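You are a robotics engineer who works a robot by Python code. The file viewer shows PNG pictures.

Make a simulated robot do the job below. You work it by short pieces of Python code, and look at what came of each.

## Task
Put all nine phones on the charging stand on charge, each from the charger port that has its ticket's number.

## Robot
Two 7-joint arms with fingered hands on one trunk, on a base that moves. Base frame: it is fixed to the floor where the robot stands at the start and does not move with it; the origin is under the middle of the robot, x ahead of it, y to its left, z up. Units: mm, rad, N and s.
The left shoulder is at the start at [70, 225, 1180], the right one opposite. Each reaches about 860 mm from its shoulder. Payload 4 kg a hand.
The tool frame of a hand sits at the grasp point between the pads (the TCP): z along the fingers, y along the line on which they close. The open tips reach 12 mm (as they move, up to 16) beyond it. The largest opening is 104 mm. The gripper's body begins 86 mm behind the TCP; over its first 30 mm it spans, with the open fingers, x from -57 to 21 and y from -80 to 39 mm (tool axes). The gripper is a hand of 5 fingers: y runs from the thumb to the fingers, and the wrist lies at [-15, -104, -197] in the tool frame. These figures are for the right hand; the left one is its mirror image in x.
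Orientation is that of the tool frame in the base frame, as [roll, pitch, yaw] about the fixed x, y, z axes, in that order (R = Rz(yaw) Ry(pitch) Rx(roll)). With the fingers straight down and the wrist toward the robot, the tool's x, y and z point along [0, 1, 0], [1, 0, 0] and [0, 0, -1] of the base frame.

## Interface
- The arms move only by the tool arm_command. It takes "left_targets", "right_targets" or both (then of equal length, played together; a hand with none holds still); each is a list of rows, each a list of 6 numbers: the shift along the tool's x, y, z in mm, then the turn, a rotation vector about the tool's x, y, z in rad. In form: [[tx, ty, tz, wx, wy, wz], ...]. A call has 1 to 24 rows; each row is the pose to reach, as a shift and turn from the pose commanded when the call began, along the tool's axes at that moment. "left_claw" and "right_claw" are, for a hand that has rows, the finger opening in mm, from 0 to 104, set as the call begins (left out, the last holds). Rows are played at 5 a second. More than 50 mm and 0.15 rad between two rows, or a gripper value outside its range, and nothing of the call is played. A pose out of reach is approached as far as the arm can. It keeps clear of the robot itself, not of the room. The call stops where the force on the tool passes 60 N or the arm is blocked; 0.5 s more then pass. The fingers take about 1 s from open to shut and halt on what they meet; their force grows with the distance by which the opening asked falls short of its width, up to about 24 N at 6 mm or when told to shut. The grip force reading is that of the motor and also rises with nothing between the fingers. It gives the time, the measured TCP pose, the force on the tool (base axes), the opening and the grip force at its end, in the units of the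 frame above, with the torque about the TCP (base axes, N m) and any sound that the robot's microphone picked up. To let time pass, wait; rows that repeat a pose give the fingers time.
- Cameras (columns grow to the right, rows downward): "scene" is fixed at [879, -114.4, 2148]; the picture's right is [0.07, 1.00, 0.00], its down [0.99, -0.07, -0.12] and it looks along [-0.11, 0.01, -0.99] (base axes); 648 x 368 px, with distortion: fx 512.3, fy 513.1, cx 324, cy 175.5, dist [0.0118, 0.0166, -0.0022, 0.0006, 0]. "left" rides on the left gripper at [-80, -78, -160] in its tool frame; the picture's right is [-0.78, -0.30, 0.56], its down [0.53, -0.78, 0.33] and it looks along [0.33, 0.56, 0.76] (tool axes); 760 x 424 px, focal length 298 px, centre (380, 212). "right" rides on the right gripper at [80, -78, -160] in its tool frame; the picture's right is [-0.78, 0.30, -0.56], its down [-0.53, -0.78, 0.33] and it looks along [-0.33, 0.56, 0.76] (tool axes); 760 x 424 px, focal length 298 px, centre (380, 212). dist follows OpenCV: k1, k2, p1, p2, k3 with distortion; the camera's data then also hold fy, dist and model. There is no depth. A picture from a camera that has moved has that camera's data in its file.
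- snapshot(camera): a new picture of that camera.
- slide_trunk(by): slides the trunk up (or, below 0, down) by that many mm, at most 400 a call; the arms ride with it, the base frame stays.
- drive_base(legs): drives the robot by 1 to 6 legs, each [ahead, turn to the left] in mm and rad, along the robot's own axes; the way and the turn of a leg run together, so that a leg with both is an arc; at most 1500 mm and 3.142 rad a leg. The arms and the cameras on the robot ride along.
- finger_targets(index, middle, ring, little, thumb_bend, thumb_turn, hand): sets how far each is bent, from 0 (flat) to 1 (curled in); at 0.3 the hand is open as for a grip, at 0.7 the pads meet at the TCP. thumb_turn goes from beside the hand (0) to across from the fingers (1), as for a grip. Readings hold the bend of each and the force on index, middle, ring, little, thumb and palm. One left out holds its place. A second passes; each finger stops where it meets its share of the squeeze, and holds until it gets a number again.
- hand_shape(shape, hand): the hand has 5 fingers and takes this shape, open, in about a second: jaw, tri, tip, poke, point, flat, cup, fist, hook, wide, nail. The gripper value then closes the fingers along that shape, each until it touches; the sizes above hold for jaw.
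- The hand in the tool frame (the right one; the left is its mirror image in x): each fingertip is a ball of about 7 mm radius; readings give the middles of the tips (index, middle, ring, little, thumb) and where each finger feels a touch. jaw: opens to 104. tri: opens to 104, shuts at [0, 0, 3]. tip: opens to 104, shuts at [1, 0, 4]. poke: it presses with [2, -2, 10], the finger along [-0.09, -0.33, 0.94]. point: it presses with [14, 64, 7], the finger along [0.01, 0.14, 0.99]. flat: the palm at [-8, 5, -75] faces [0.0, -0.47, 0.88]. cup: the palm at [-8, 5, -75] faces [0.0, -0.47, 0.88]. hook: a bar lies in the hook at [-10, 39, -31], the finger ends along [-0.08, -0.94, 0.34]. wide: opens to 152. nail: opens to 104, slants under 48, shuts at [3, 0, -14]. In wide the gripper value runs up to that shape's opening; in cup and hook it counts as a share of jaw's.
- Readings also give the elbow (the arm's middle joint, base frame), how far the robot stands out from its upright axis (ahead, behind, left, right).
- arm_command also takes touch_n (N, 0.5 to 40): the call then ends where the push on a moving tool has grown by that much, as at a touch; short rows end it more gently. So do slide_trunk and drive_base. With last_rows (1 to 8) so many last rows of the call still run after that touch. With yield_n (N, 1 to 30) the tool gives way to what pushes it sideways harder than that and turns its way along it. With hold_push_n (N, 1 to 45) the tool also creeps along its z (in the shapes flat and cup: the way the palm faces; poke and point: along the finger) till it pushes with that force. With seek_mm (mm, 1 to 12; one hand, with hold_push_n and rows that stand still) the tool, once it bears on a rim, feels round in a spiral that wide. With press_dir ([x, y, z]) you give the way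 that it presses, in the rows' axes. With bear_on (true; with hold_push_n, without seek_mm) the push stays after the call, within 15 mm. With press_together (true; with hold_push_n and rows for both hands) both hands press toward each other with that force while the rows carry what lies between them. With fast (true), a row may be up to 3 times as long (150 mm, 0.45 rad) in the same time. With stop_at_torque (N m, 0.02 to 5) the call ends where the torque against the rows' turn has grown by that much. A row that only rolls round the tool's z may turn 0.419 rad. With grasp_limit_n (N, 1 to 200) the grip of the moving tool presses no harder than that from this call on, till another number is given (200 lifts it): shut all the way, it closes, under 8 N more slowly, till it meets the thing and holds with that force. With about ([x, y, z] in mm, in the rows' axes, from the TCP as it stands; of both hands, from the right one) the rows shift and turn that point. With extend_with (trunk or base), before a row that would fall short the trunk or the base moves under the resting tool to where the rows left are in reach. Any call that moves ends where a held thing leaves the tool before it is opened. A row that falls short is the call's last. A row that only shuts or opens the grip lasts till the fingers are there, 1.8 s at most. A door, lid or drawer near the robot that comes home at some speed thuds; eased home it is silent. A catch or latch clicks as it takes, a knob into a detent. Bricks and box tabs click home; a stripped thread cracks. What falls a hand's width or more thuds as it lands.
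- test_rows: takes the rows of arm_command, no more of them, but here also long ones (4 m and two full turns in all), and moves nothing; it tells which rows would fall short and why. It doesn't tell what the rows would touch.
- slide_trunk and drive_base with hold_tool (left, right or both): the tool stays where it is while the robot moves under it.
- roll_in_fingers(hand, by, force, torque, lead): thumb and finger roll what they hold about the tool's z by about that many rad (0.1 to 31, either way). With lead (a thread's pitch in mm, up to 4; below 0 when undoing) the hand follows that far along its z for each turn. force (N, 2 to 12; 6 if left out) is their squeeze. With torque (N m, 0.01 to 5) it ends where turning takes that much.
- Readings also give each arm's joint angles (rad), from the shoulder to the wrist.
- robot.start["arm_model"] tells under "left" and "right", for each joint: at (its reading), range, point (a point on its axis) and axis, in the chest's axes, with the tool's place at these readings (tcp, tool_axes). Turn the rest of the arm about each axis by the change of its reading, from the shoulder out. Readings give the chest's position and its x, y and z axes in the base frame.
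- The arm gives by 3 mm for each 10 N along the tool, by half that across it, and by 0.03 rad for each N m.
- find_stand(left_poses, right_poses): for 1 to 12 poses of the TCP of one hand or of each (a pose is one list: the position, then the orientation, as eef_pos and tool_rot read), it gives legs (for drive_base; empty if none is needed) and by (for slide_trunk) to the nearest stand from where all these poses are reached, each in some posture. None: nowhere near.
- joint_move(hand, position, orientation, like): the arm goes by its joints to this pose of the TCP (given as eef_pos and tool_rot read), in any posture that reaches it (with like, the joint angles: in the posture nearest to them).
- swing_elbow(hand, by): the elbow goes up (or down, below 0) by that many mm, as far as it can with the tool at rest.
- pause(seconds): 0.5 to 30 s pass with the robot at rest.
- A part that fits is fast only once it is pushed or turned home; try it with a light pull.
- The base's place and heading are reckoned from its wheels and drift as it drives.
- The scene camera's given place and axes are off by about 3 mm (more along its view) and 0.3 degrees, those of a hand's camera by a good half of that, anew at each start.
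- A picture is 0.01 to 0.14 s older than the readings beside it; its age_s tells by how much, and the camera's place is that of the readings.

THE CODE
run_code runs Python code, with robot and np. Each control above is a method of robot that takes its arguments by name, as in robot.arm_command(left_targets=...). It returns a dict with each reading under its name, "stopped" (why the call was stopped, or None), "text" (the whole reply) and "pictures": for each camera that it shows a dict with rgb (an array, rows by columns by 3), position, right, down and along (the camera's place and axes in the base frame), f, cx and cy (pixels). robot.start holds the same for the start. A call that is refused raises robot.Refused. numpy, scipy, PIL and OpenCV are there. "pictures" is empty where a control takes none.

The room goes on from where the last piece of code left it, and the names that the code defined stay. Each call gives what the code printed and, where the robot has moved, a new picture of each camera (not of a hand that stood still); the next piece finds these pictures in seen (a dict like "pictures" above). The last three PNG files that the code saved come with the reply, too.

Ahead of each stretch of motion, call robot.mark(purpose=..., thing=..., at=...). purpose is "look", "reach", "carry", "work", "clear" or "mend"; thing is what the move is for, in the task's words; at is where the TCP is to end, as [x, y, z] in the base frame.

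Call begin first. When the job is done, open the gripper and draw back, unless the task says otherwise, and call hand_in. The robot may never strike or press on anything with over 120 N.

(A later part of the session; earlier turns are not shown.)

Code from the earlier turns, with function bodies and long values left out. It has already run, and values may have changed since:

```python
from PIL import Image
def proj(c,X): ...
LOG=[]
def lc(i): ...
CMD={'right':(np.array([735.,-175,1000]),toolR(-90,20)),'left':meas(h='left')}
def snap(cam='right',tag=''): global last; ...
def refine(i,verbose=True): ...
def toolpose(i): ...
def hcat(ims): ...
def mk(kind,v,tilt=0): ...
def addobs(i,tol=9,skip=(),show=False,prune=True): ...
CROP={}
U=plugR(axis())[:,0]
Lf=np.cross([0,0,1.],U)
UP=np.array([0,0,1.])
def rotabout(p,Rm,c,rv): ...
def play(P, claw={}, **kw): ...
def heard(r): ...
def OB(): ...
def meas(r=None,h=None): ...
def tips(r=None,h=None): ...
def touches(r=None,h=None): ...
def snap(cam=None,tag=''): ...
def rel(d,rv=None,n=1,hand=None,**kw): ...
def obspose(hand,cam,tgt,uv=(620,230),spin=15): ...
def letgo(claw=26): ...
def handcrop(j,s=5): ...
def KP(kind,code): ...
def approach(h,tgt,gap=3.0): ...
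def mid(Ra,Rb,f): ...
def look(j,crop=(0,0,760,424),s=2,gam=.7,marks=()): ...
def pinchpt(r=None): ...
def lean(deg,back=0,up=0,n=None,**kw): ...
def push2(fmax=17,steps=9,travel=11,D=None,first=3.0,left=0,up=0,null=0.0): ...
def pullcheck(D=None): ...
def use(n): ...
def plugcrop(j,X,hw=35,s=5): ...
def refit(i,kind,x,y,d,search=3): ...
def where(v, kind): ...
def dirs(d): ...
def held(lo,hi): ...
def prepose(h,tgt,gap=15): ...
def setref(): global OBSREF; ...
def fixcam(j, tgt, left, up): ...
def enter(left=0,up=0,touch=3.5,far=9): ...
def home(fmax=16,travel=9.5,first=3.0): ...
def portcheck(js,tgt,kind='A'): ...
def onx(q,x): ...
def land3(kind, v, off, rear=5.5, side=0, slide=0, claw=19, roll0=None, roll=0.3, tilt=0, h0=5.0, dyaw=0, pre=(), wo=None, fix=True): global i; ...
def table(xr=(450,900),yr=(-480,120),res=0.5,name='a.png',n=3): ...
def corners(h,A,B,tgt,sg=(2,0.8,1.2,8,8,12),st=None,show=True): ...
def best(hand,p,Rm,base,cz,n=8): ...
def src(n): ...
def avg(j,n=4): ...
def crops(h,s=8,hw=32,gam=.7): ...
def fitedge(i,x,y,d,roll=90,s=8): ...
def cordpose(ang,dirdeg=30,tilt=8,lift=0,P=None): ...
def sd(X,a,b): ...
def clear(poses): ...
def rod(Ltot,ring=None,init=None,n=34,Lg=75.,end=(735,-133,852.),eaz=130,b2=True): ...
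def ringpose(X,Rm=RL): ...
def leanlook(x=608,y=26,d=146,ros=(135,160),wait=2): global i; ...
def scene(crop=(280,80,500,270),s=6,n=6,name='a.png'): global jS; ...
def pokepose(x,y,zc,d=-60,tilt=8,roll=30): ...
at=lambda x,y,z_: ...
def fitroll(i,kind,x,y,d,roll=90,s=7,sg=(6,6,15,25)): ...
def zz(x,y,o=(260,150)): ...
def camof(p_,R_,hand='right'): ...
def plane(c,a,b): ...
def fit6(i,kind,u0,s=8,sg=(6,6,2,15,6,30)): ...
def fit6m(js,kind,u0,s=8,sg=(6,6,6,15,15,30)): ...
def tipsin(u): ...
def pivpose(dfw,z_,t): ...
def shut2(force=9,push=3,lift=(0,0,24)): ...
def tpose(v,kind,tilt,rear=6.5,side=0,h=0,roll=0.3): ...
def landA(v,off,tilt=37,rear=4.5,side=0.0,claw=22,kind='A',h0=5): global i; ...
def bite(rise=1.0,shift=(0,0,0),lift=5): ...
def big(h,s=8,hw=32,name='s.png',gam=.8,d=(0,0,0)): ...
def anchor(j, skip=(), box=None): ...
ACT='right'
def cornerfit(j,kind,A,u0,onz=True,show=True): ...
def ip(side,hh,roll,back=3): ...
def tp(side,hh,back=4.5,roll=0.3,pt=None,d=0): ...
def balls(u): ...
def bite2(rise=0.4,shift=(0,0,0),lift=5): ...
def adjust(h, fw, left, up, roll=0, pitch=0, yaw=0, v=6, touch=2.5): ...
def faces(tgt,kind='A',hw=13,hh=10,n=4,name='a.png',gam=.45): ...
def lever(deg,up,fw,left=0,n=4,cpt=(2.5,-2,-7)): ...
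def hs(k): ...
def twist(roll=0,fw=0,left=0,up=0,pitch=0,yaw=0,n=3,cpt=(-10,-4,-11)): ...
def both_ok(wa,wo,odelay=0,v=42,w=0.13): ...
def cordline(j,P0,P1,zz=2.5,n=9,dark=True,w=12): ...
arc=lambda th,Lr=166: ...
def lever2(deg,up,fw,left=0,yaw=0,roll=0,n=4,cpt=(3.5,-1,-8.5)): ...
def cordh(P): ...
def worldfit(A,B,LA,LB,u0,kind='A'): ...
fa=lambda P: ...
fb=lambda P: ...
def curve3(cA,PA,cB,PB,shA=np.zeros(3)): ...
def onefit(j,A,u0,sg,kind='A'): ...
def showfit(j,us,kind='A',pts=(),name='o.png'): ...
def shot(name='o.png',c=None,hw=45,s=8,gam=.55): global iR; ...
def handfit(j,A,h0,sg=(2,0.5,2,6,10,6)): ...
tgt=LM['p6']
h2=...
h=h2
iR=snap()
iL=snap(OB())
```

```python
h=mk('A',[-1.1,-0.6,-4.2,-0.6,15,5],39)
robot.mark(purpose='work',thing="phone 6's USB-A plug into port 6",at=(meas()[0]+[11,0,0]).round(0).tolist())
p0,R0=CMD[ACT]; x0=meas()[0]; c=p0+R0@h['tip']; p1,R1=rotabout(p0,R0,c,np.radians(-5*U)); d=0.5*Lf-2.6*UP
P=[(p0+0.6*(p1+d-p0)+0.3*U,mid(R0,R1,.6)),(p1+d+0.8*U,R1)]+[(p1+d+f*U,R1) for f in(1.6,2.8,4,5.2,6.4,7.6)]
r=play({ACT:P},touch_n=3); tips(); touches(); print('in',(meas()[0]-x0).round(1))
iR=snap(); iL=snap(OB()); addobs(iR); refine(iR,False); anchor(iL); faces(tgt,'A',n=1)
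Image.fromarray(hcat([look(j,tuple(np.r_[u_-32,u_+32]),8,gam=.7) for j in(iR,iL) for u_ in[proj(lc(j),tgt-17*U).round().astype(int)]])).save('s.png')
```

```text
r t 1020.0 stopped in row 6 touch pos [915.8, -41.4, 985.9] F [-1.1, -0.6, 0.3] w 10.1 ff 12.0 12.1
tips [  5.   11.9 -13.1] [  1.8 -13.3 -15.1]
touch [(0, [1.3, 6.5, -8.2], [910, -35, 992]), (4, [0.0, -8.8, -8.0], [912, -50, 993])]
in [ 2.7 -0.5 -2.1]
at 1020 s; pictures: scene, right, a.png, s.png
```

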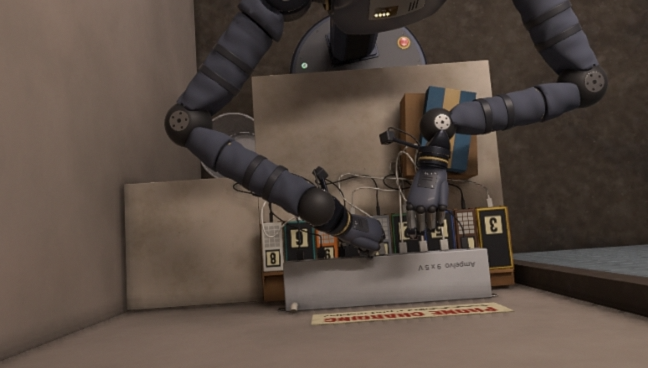

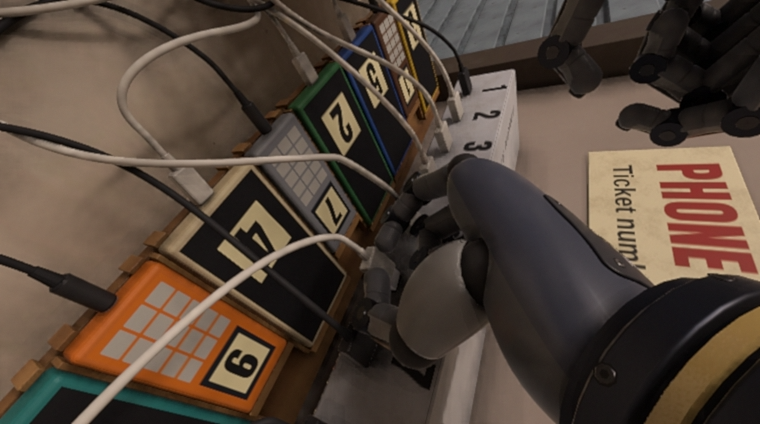

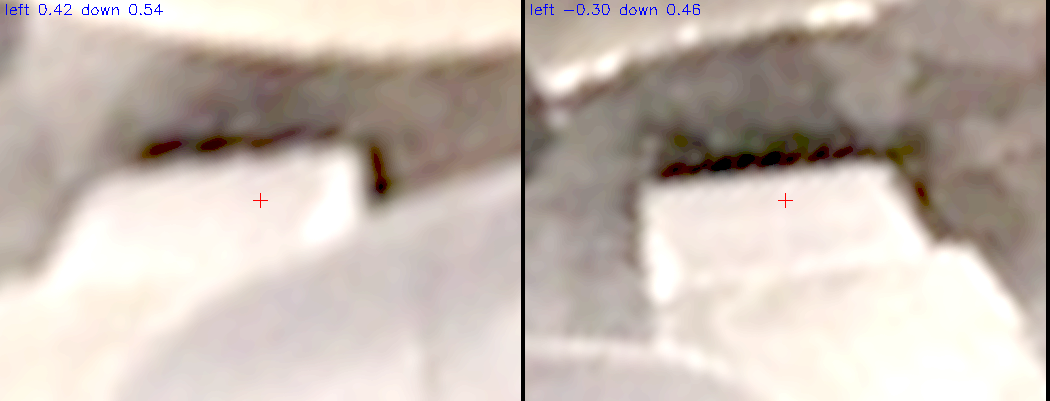

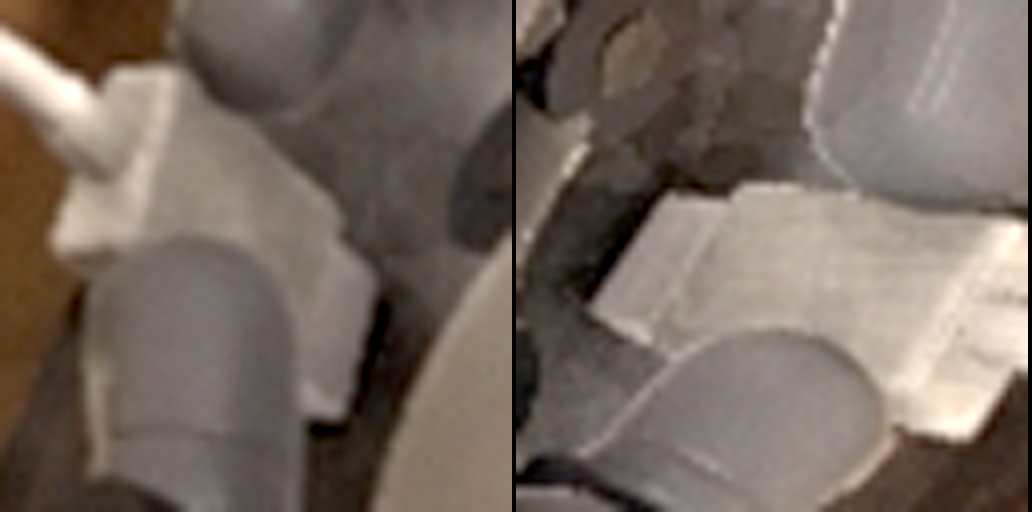

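```python
h=mk('A',[-1.1,-0.6,-4.2,2,17,0],39)
def shots():
    global iR,iL
    iR=snap(); iL=snap(OB()); addobs(iR); refine(iR,False); anchor(iL); faces(tgt,'A',n=1); ims=[]
    for j in(iR,iL):
        u_=proj(lc(j),tgt-17*U-[0,0,2]).round().astype(int); CROP[j]=tuple(np.r_[u_-36,u_+36].tolist())+(7,); ims.append(look(j,CROP[j][:4],7,gam=.7))
    Image.fromarray(hcat(ims)).save('s.png')
p0,R0=CMD[ACT]; x0=meas()[0]; c=p0+R0@h['tip']; p1,R1=rotabout(p0,R0,c,np.radians(5*U)); d=-1.2*Lf+0.5*UP
P=[(p0+0.6*(p1+d-p0)-0.3*U,mid(R0,R1,.6)),(p1+d-0.2*U,R1)]+[(p1+d+f*U,R1) for f in(0.5,1.5,2.7,3.9,5.1)]
r=play({ACT:P},touch_n=3); tips(); touches(); print('in',(meas()[0]-x0).round(1)); shots()
```

```text
r t 1021.6 stopped in row 5 touch pos [915.5, -41.1, 986.1] F [-1.9, -0.1, -0.3] w 7.9 ff 18.4 18.9
tips [  3.6  11.6 -12.6] [  1.6 -14.8 -13.3]
touch [(0, [0.4, 6.4, -7.1], [911, -35, 992]), (4, [-2.4, -10.6, -6.1], [915, -52, 992])]
in [-0.3  0.3  0.2]
at 1022 s; pictures: scene, right, a.png, s.png
```

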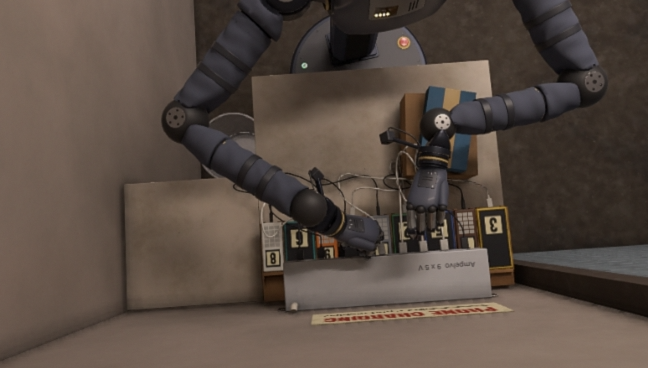

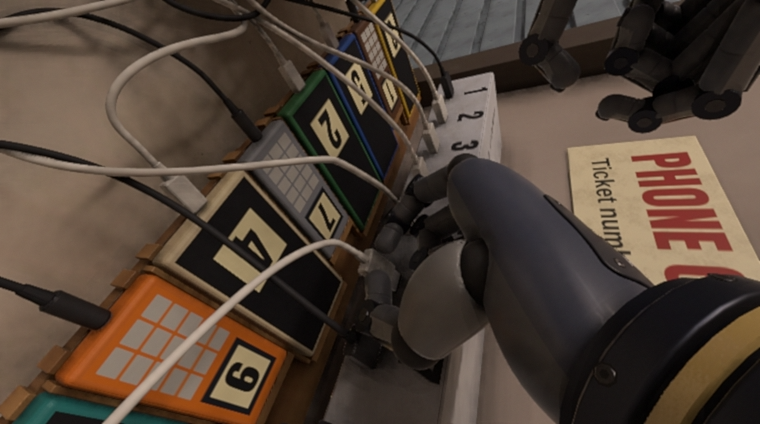

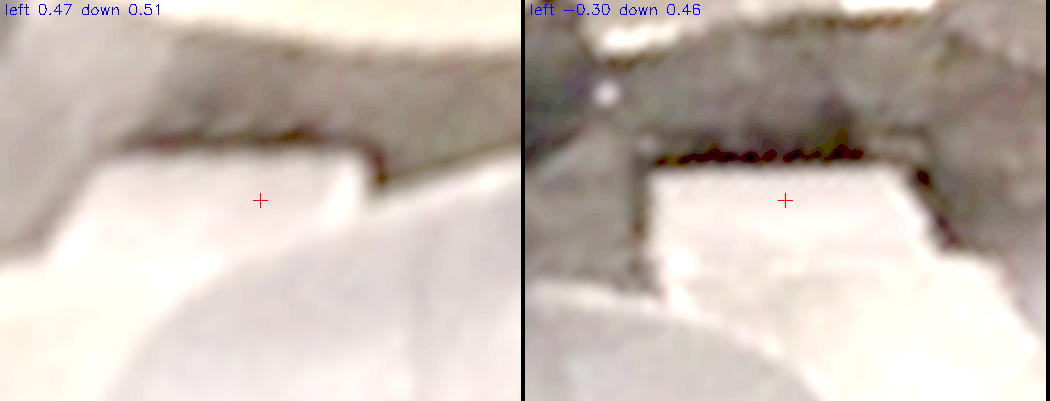

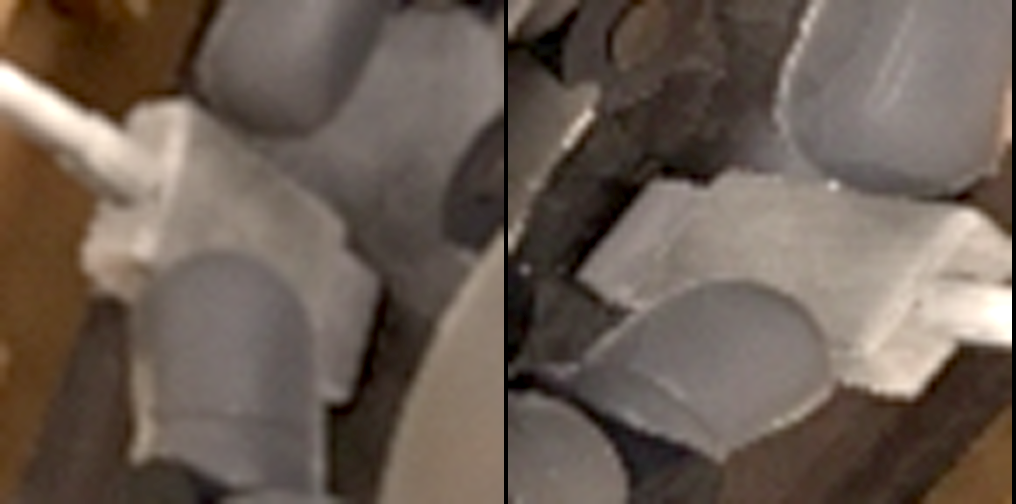

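```python
h2=corners(h,{'RL':(186,102),'RR':(137,255,1.5),'RRb':(85,255),'RLb':(130,107,1.5),'FL':(343,218),'TL':(380,280),'TR':(345,398)},{'RR':(968,212),'RL':(862,355,1.5),'RLb':(910,397),'FR':(728,172),'TR':(655,182),'TL':(580,277)},tgt,sg=(2,1.2,2,8,12,12))
for q in(last['right_touch'][0],last['right_touch'][4],last['right_fingertips'][0],last['right_fingertips'][4]): print((h2['R'].T@(np.array(q)-h2['p'])).round(1))
print(toolpose(iR)[0],meas()[0],CMD['right'][0])
```

```text
corners [-0.96 -0.75 -1.69  2.57 22.5  -1.44] tool shift [ 1.45 -1.65 -1.17] tip [-20.31   0.09   4.03] res 0.7
tip vs socket (in,left,up) [ 2.7  0.2 -1.8] roll,pitch-up,yaw [-0.5 15.1  3.3]
[-2.5  7.2  4.9]
[-0.3 -9.9  4.6]
[-6.9 12.6  9.3]
[ -6.3 -13.9  10.3]
[916.69 -41.98 985.51] [915.5 -41.1 986.1] [915.49 -42.89 985.67]
at 1022 s; pictures: o.png
```

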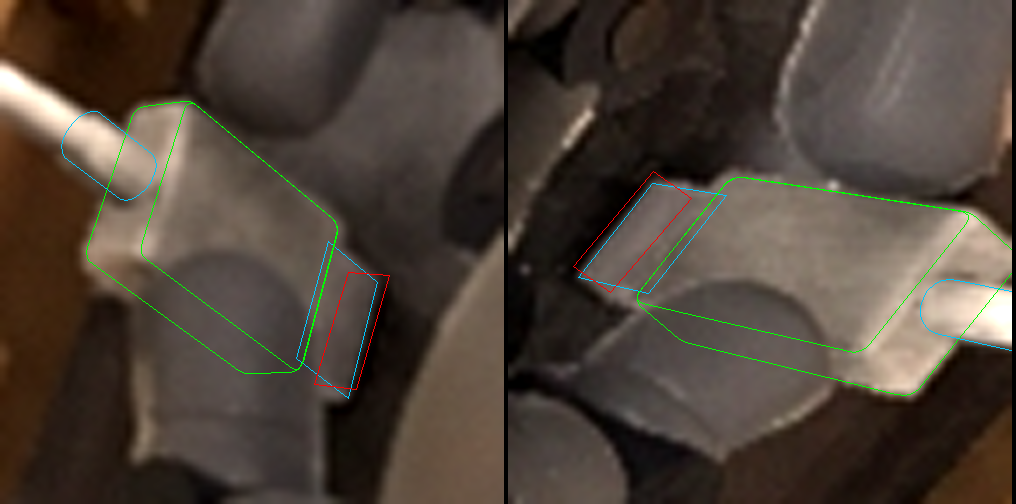

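```python
h=h2
p0,R0=CMD[ACT]; x0=meas()[0]; c=p0+R0@(h['tip']-2*h['R'][:,0]); p1,R1=rotabout(p0,R0,c,np.radians(-2.5*UP+0.7*U)); d=-1.0*Lf-0.1*UP
P=[(p0+0.7*(p1+d-p0)-0.5*U,mid(R0,R1,.7)),(p1+d+0.0*U,R1)]+[(p1+d+f*U+max(0,f-2)*0.35*UP,R1) for f in(1.0,2.2,3.4,4.6)]
r=play({ACT:P},touch_n=2.5); tips(); touches(); print('in',(meas()[0]-x0).round(1)); shots()
```

```text
r t 1022.7 stopped in row 2 touch pos [916.7, -40.9, 987.0] F [-0.6, 2.1, -0.2] w 8.3 ff 22.6 21.2
tips [  3.3  11.3 -12.9] [  2.4 -14.9 -13.9]
touch [(0, [-1.1, 7.0, -6.6], [914, -34, 993]), (4, [-1.2, -10.3, -6.4], [914, -51, 993])]
in [1.2 0.2 0.9]
at 1023 s; pictures: scene, a.png, s.png
```

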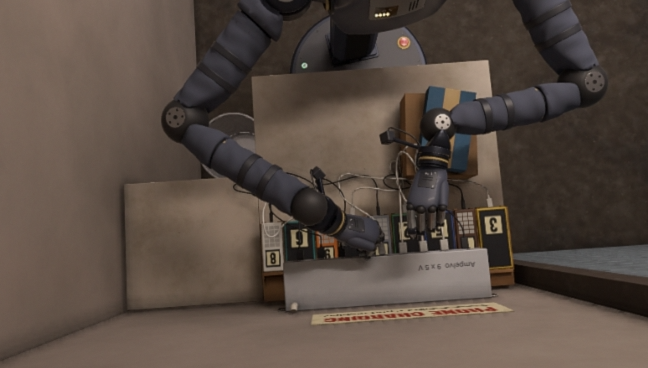

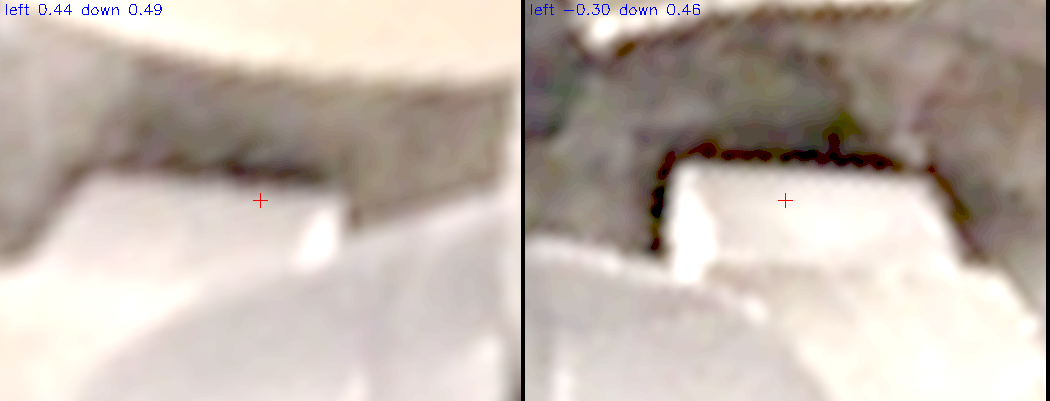

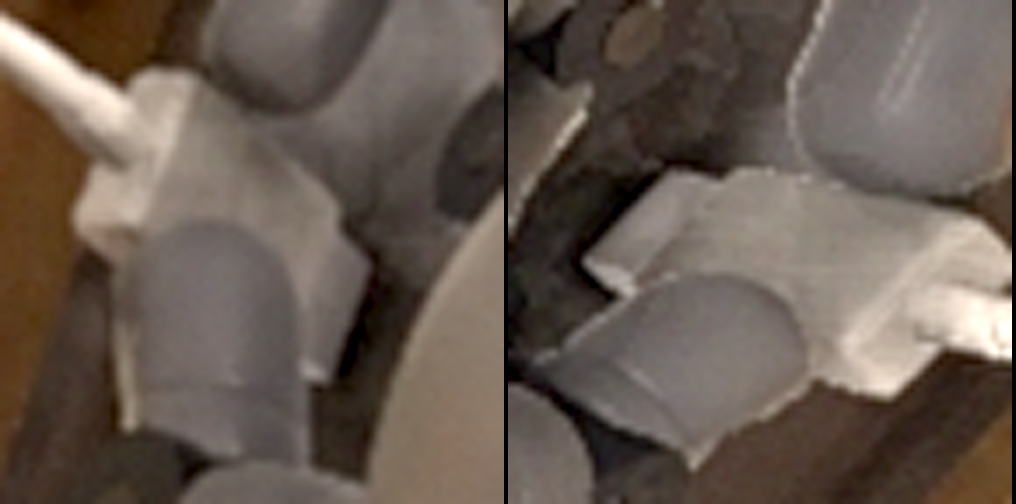

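```python
p0,R0=CMD[ACT]; x0=meas()[0]; c=p0+R0@(h['tip']-2*h['R'][:,0]); p1,R1=rotabout(p0,R0,c,np.radians(-2.5*U)); d=0.4*Lf
P=[(p1+d+f*U+max(0,f-1.5)*0.35*UP,R1) for f in(1.0,2.2,3.4,4.6,5.8)]
r=play({ACT:P},touch_n=4); tips(); touches(); print('in',(meas()[0]-x0).round(1)); shots()
```

```text
r t 1024.1 stopped in row 4 touch pos [916.4, -41.7, 987.0] F [-0.4, 1.0, -0.1] w 8.1 ff 18.8 18.9
tips [  5.4  10.5 -13. ] [  2.6 -14.6 -14.1]
touch [(0, [0.9, 5.9, -7.0], [912, -36, 992]), (4, [0.1, -10.4, -6.3], [913, -52, 993])]
in [-0.3 -0.8  0. ]
at 1024 s; pictures: scene, a.png, s.png
```

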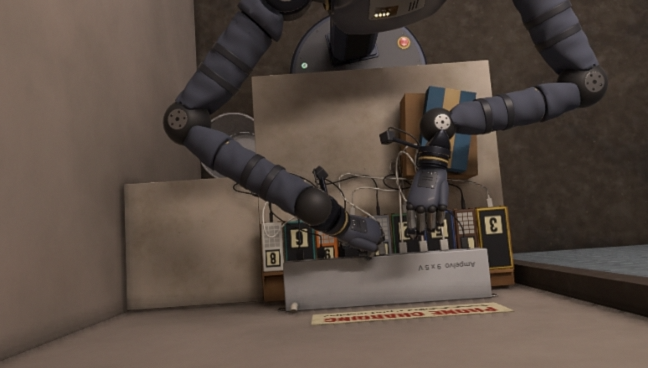

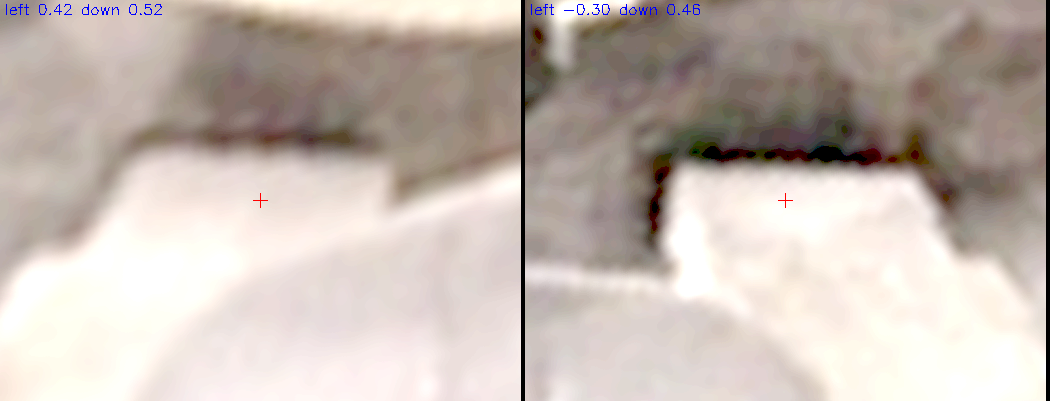

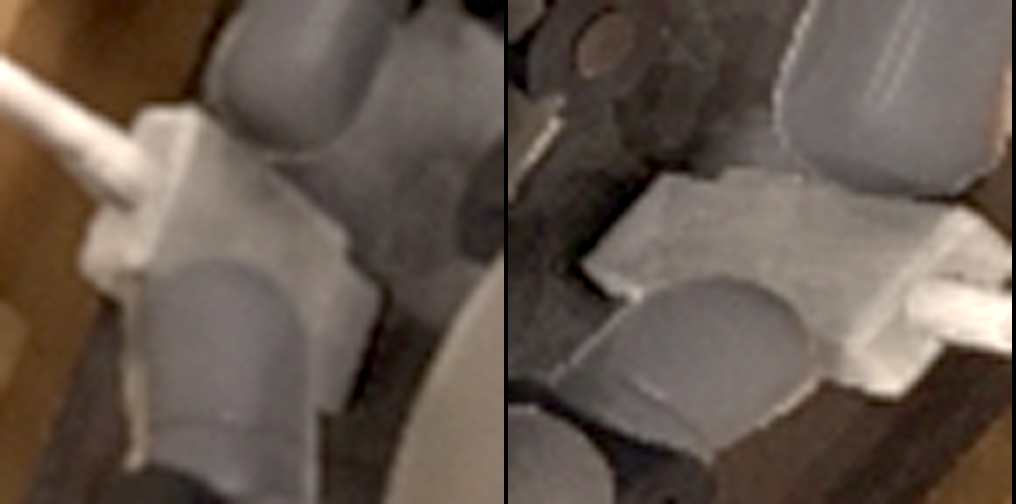

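```python
p0,R0=CMD[ACT]; x0=meas()[0]; print(p0,x0)
P=[(p0+2.6*U+0.3*UP+0.2*Lf,R0),(p0+3.8*U+1.5*UP+0.4*Lf,R0),(p0+4.2*U+3.0*UP+0.4*Lf,R0)]
r=play({ACT:P}); tips(); touches(); print('in',(meas()[0]-x0).round(1)); shots()
```

```text
[917.02 -43.03 985.2 ] [916.4 -41.7 987. ]
r t 1025.0  pos [917.6, -42.5, 989.9] F [-6.7, 0.6, -0.9] w 8.1 ff 20.7 20.3
tips [  5.4  10.5 -13. ] [  3.7 -14.2 -14.3]
touch [(0, [0.2, 6.9, -7.4], [914, -35, 996]), (4, [0.5, -8.1, -6.2], [914, -50, 995])]
in [ 1.2 -0.8  2.9]
at 1025 s; pictures: scene, a.png, s.png
```

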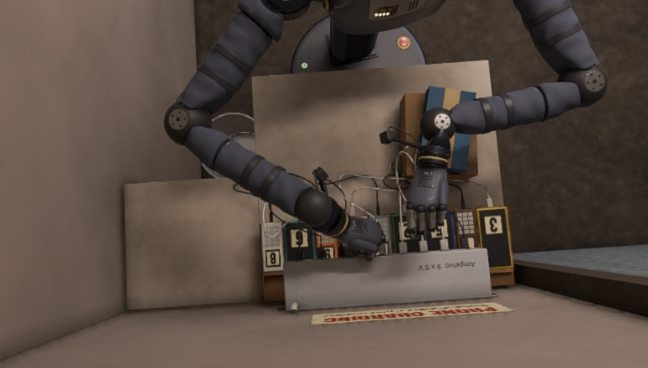

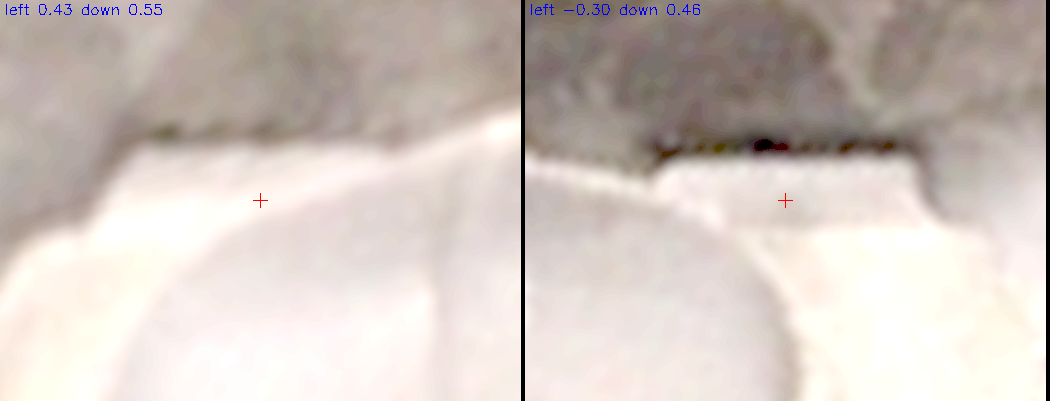

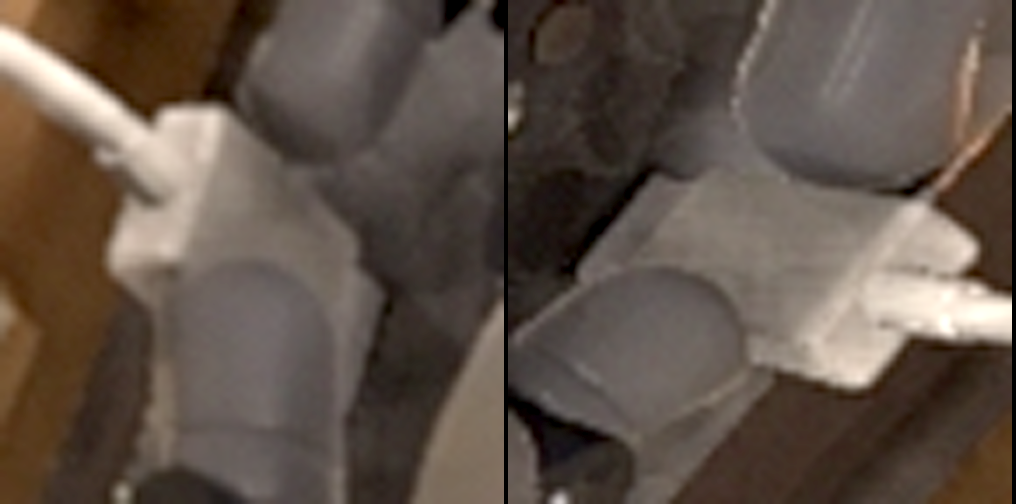

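```python
r=lever2(6,up=2.6,fw=1.5,cpt=(0,-1,-7),n=3); print(heard(r)); shots()
```

```text
r t 1026.1  pos [920.3, -41.5, 993.2] F [-6.0, -1.0, -0.6] w 8.0 ff 19.7 22.8
tips [  3.1  11.  -12.5] [  5.  -14.  -13.3]
touch [(0, [1.3, 7.5, -7.2], [915, -34, 998]), (4, [1.7, -9.0, -6.3], [915, -50, 997])]
tilt 37.1
[]
at 1026 s; pictures: scene, right, a.png, s.png
```

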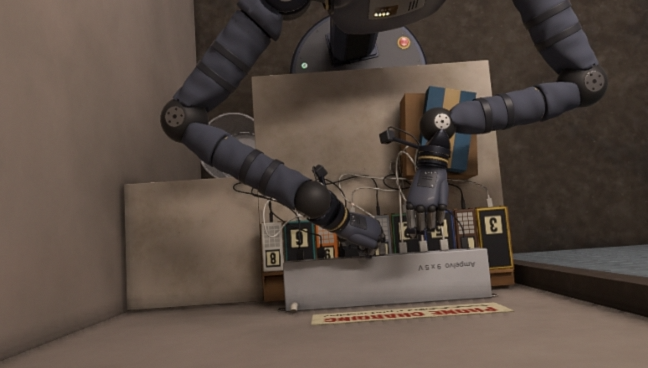

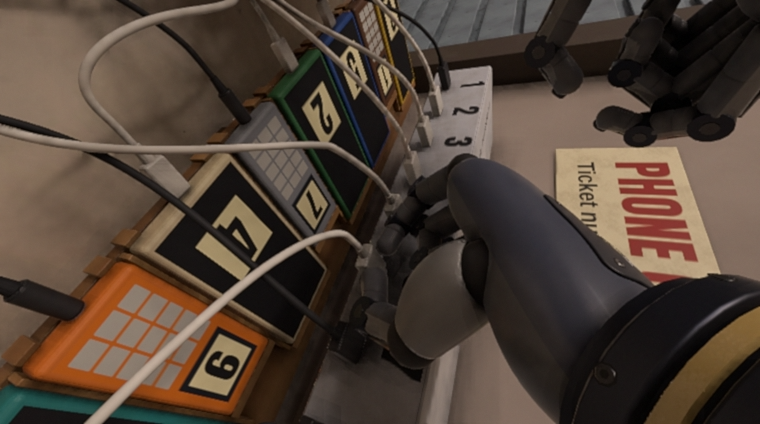

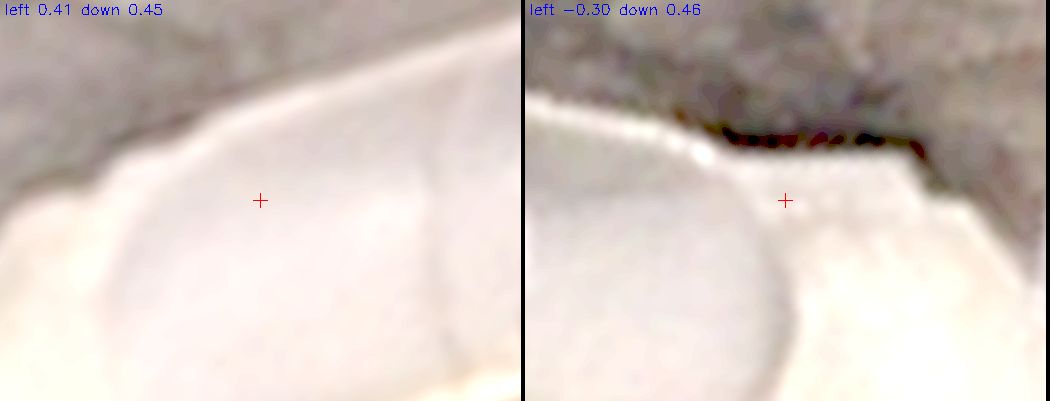

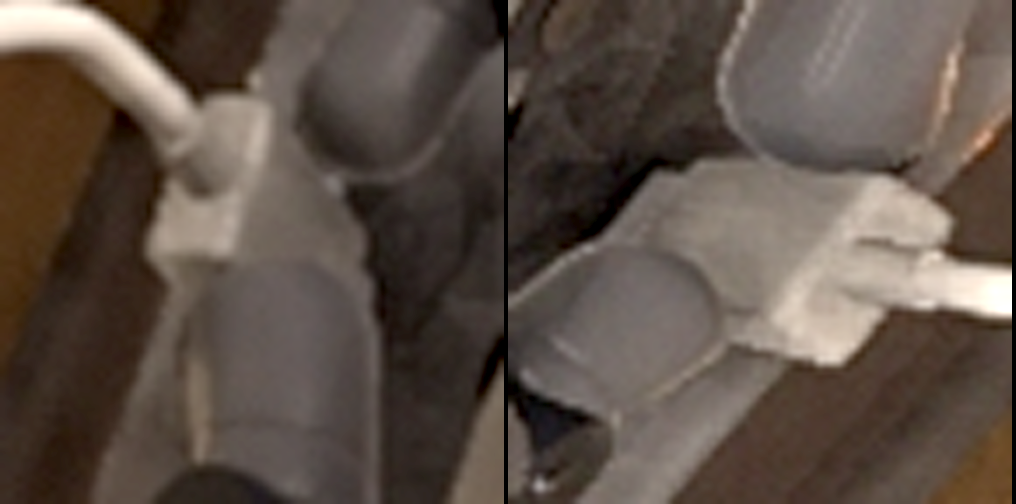

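```python
h2=corners(mk('A',[0,-0.7,-1.5,0,2,0],39),{'RL':(268,103),'RR':(225,252,1.5),'RRb':(148,250),'RLb':(205,95,1.5),'FL':(365,240)},{'RR':(880,175),'RL':(773,318),'RLb':(838,365),'RRb':(950,220),'FR':(697,160)},tgt,sg=(3,1.2,3,8,12,12))
for q in(last['right_touch'][0],last['right_touch'][4],last['right_fingertips'][0],last['right_fingertips'][4]): print((h2['R'].T@(np.array(q)-h2['p'])).round(1))
print(toolpose(iR)[0],meas()[0],CMD['right'][0])
```

```text
corners [ 3.23 -0.45 -1.16  0.36  6.15 -2.18] tool shift [ 0.63 -1.85 -0.43] tip [-13.74  -0.32   9.8 ] res 0.7
tip vs socket (in,left,up) [ 4.8 -0.4 -1.2] roll,pitch-up,yaw [-3.2  4.5 -0.5]
[-1.6  7.7  6.4]
[-1.6 -8.7  4.8]
[-6.  11.1 10. ]
[ -8.2 -13.8   8.7]
[921.36 -41.69 992.68] [920.3 -41.5 993.2] [923.33 -42.66 991.22]
at 1026 s; pictures: o.png
```

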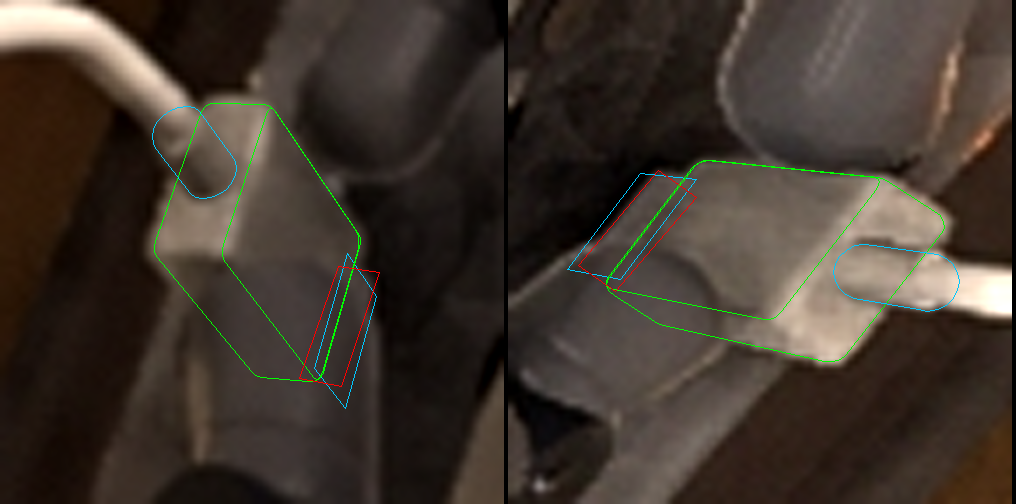

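```python
r=lever2(5,up=1.7,fw=2.4,roll=3,left=-0.3,cpt=(4,-1,-6),n=3); print(heard(r))
got=bool(heard(r))
if not got:
    r=rel(1.8*U); print(heard(r)); got=bool(heard(r)); tips(); touches()
shots()
```

```text
r t 1027.2  pos [922.9, -40.3, 996.3] F [-8.1, -0.9, 0.1] w 8.0 ff 21.2 22.8
tips [  4.   11.5 -13.1] [  2.6 -14.5 -15.8]
touch [(0, [3.4, 7.7, -5.9], [917, -33, 999]), (4, [1.3, -9.7, -6.8], [917, -50, 1000])]
tilt 42.3
[]
r t 1027.6  pos [923.8, -40.9, 997.2] F [-8.9, -0.3, -0.1] w 8.0 ff 22.0 23.0
[]
tips [  4.   11.5 -13.1] [  2.6 -14.5 -15.8]
touch [(0, [2.7, 7.4, -5.6], [918, -33, 1000]), (4, [2.8, -9.0, -7.2], [917, -50, 1000])]
at 1028 s; pictures: scene, right, a.png, s.png
```

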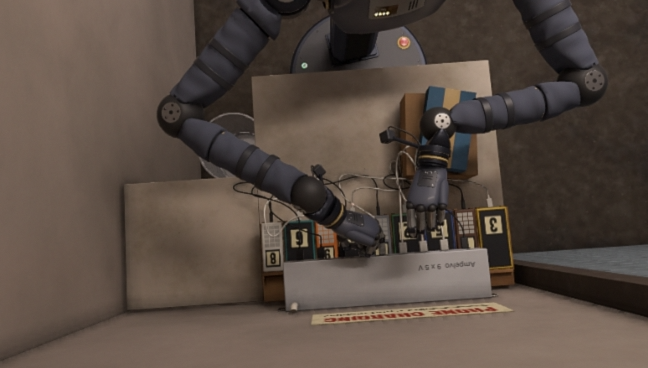

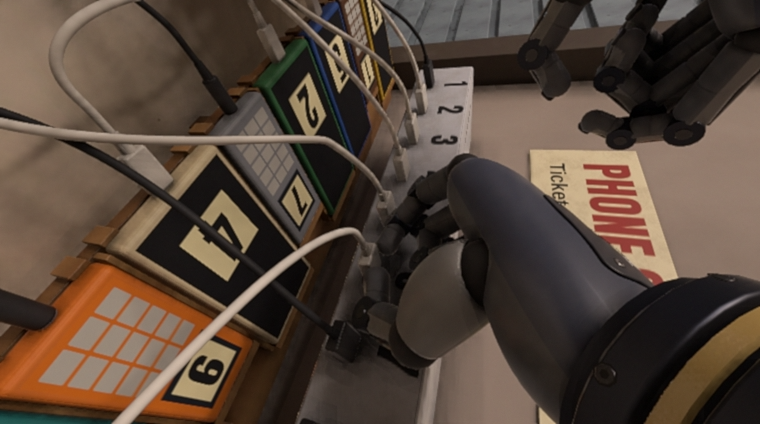

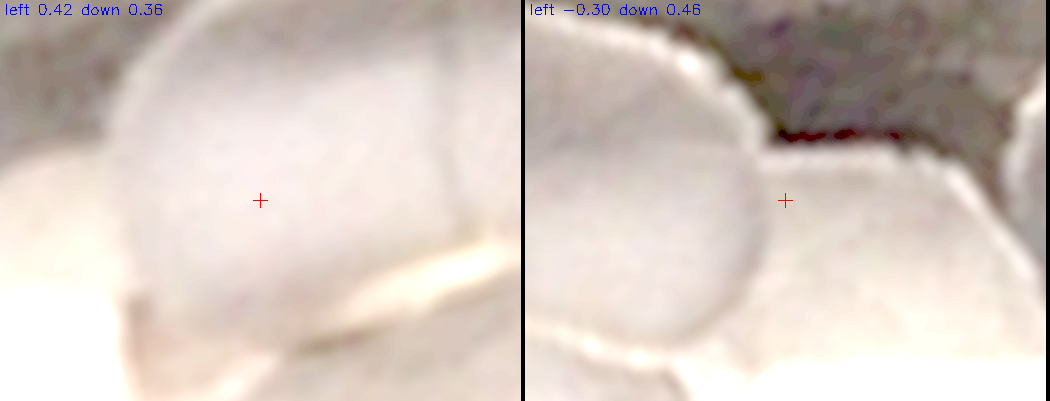

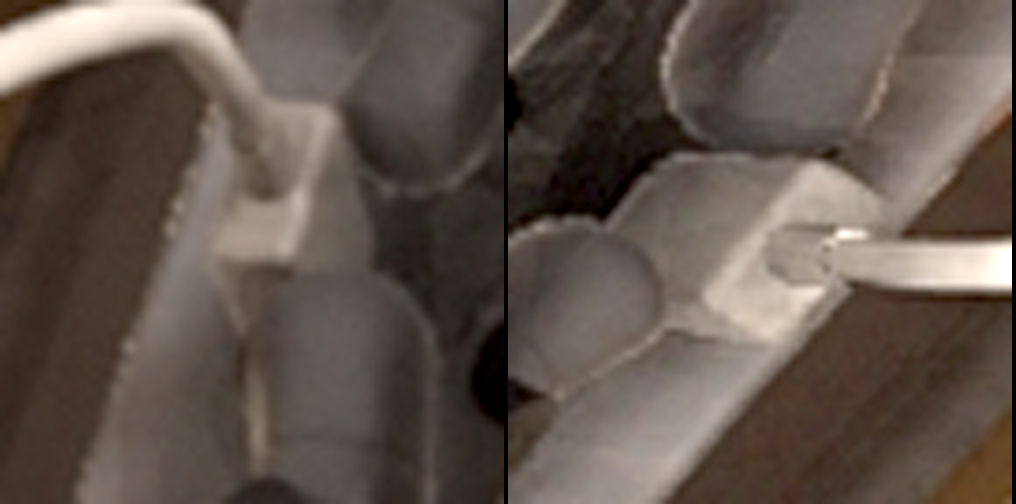

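```python
got=push2(fmax=14,first=2.2,travel=7); print(got); shots()
```

```text
r t 1028.0  pos [924.2, -40.7, 997.3] F [-11.7, -0.5, -0.2] w 8.2 ff 22.6 24.0
r t 1028.6  pos [927.5, -40.7, 995.5] F [-9.9, -0.3, 1.3] w 8.2 ff 22.7 23.3
['heard: snap'] in 3.7
travel 3.7
tips [  4.   11.5 -13.1] [  3.1 -13.3 -14.7]
touch [(0, [3.5, 7.8, -6.3], [921, -33, 998]), (4, [3.1, -9.1, -7.9], [920, -50, 999])]
True
at 1029 s; pictures: scene, right, t.png, a.png, s.png
```

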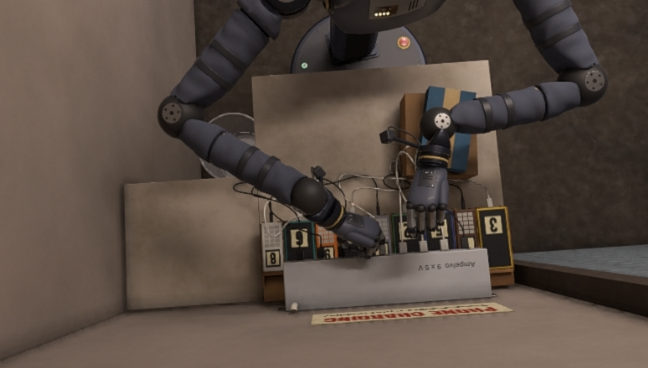

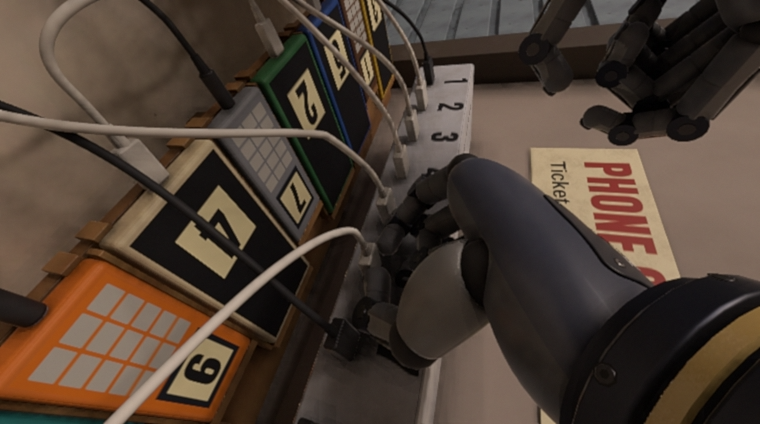

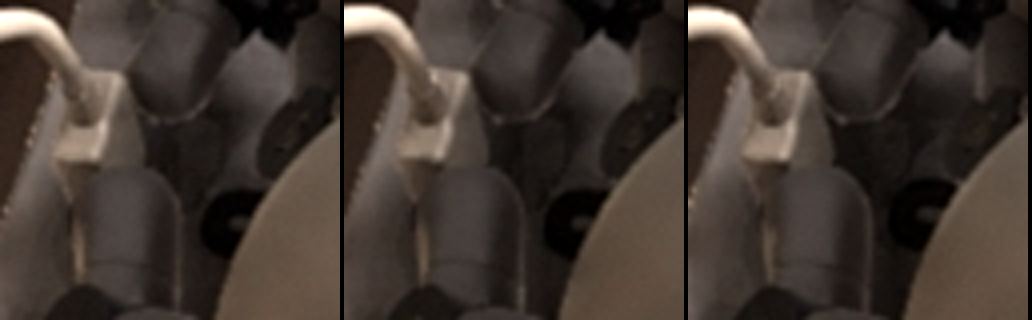

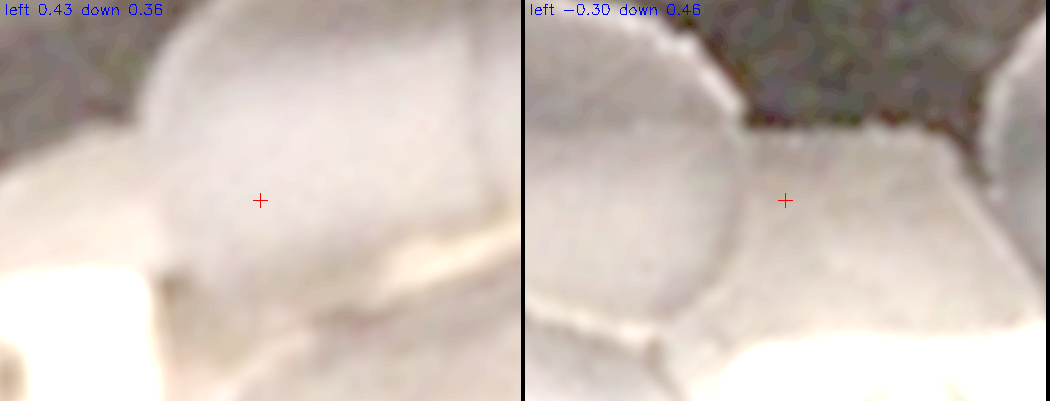

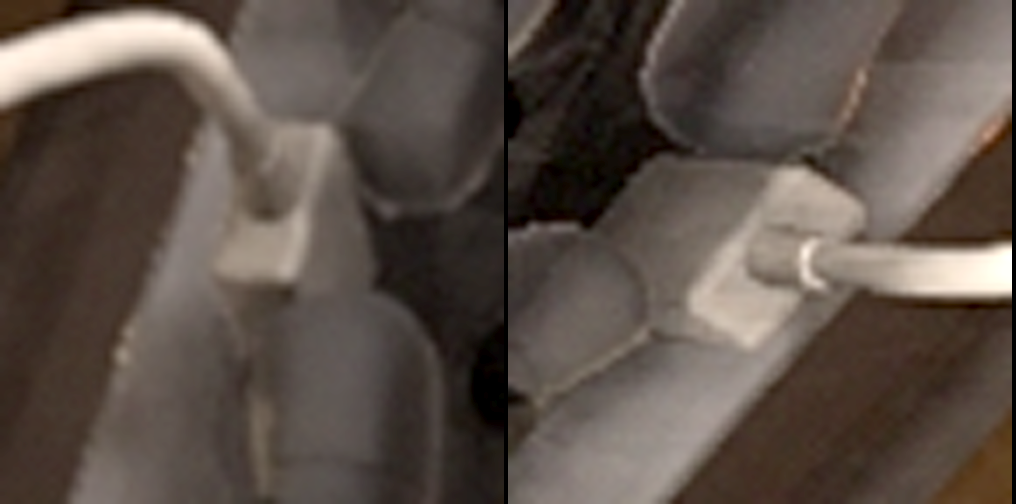

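```python
r=pullcheck(); shots()
```

```text
r t 1029.6  pos [926.7, -40.3, 995.6] F [2.7, -0.4, 0.9] w 7.2 ff 18.5 17.8
pull 2.7 []
at 1030 s; pictures: scene, a.png, s.png
```

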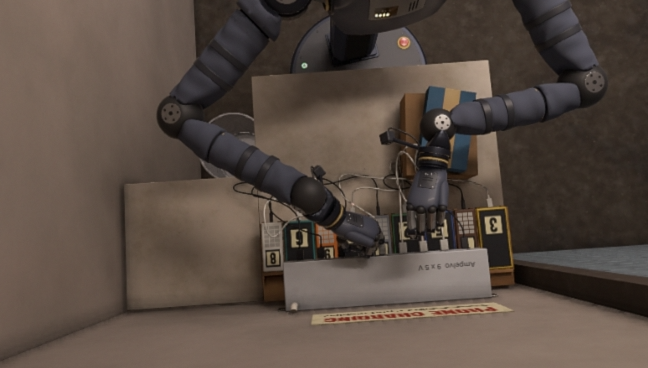

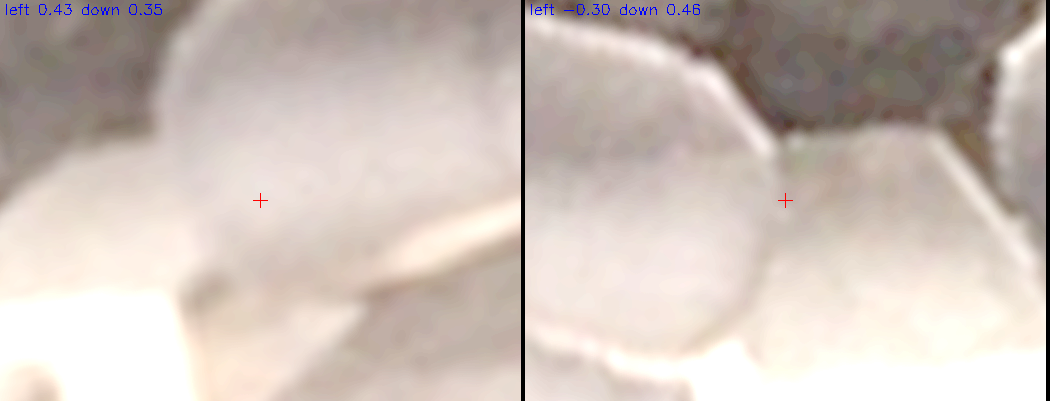

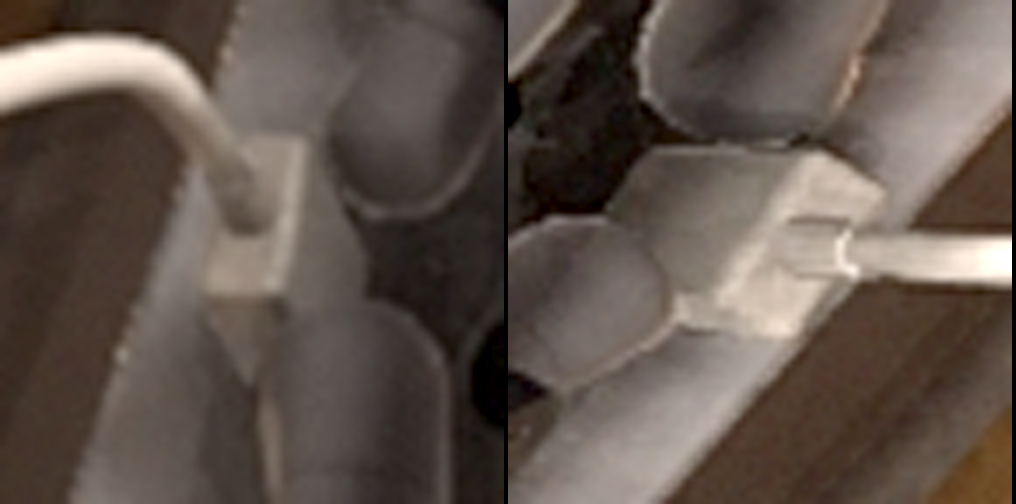

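```python
r=letgo(18); use('p6'); touches(); shots()
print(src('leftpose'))
pR,RR_=obspose('right',(600,-215,1130),(880,-130,945),uv=(590,230)); pL,RL_=obspose('left',(610,215,1150),(880,120,945),uv=(590,230))
print(pR,RR_.round(2),pL,RL_.round(2))
```

```text
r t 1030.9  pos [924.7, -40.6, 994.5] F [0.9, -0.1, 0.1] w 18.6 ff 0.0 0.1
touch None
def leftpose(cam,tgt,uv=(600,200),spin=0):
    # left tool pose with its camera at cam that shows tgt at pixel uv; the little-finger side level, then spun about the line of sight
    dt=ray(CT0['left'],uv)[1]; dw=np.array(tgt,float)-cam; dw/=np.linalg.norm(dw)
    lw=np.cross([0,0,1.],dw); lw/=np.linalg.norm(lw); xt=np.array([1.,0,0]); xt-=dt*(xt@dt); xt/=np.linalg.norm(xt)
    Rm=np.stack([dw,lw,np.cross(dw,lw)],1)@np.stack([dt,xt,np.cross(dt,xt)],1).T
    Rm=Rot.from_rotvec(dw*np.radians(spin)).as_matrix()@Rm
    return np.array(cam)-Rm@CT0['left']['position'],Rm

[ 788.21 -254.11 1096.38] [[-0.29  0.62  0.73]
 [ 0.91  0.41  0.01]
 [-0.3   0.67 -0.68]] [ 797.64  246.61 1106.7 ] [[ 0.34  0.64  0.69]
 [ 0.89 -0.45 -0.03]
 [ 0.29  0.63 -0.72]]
at 1031 s; pictures: scene, right, a.png, s.png
```

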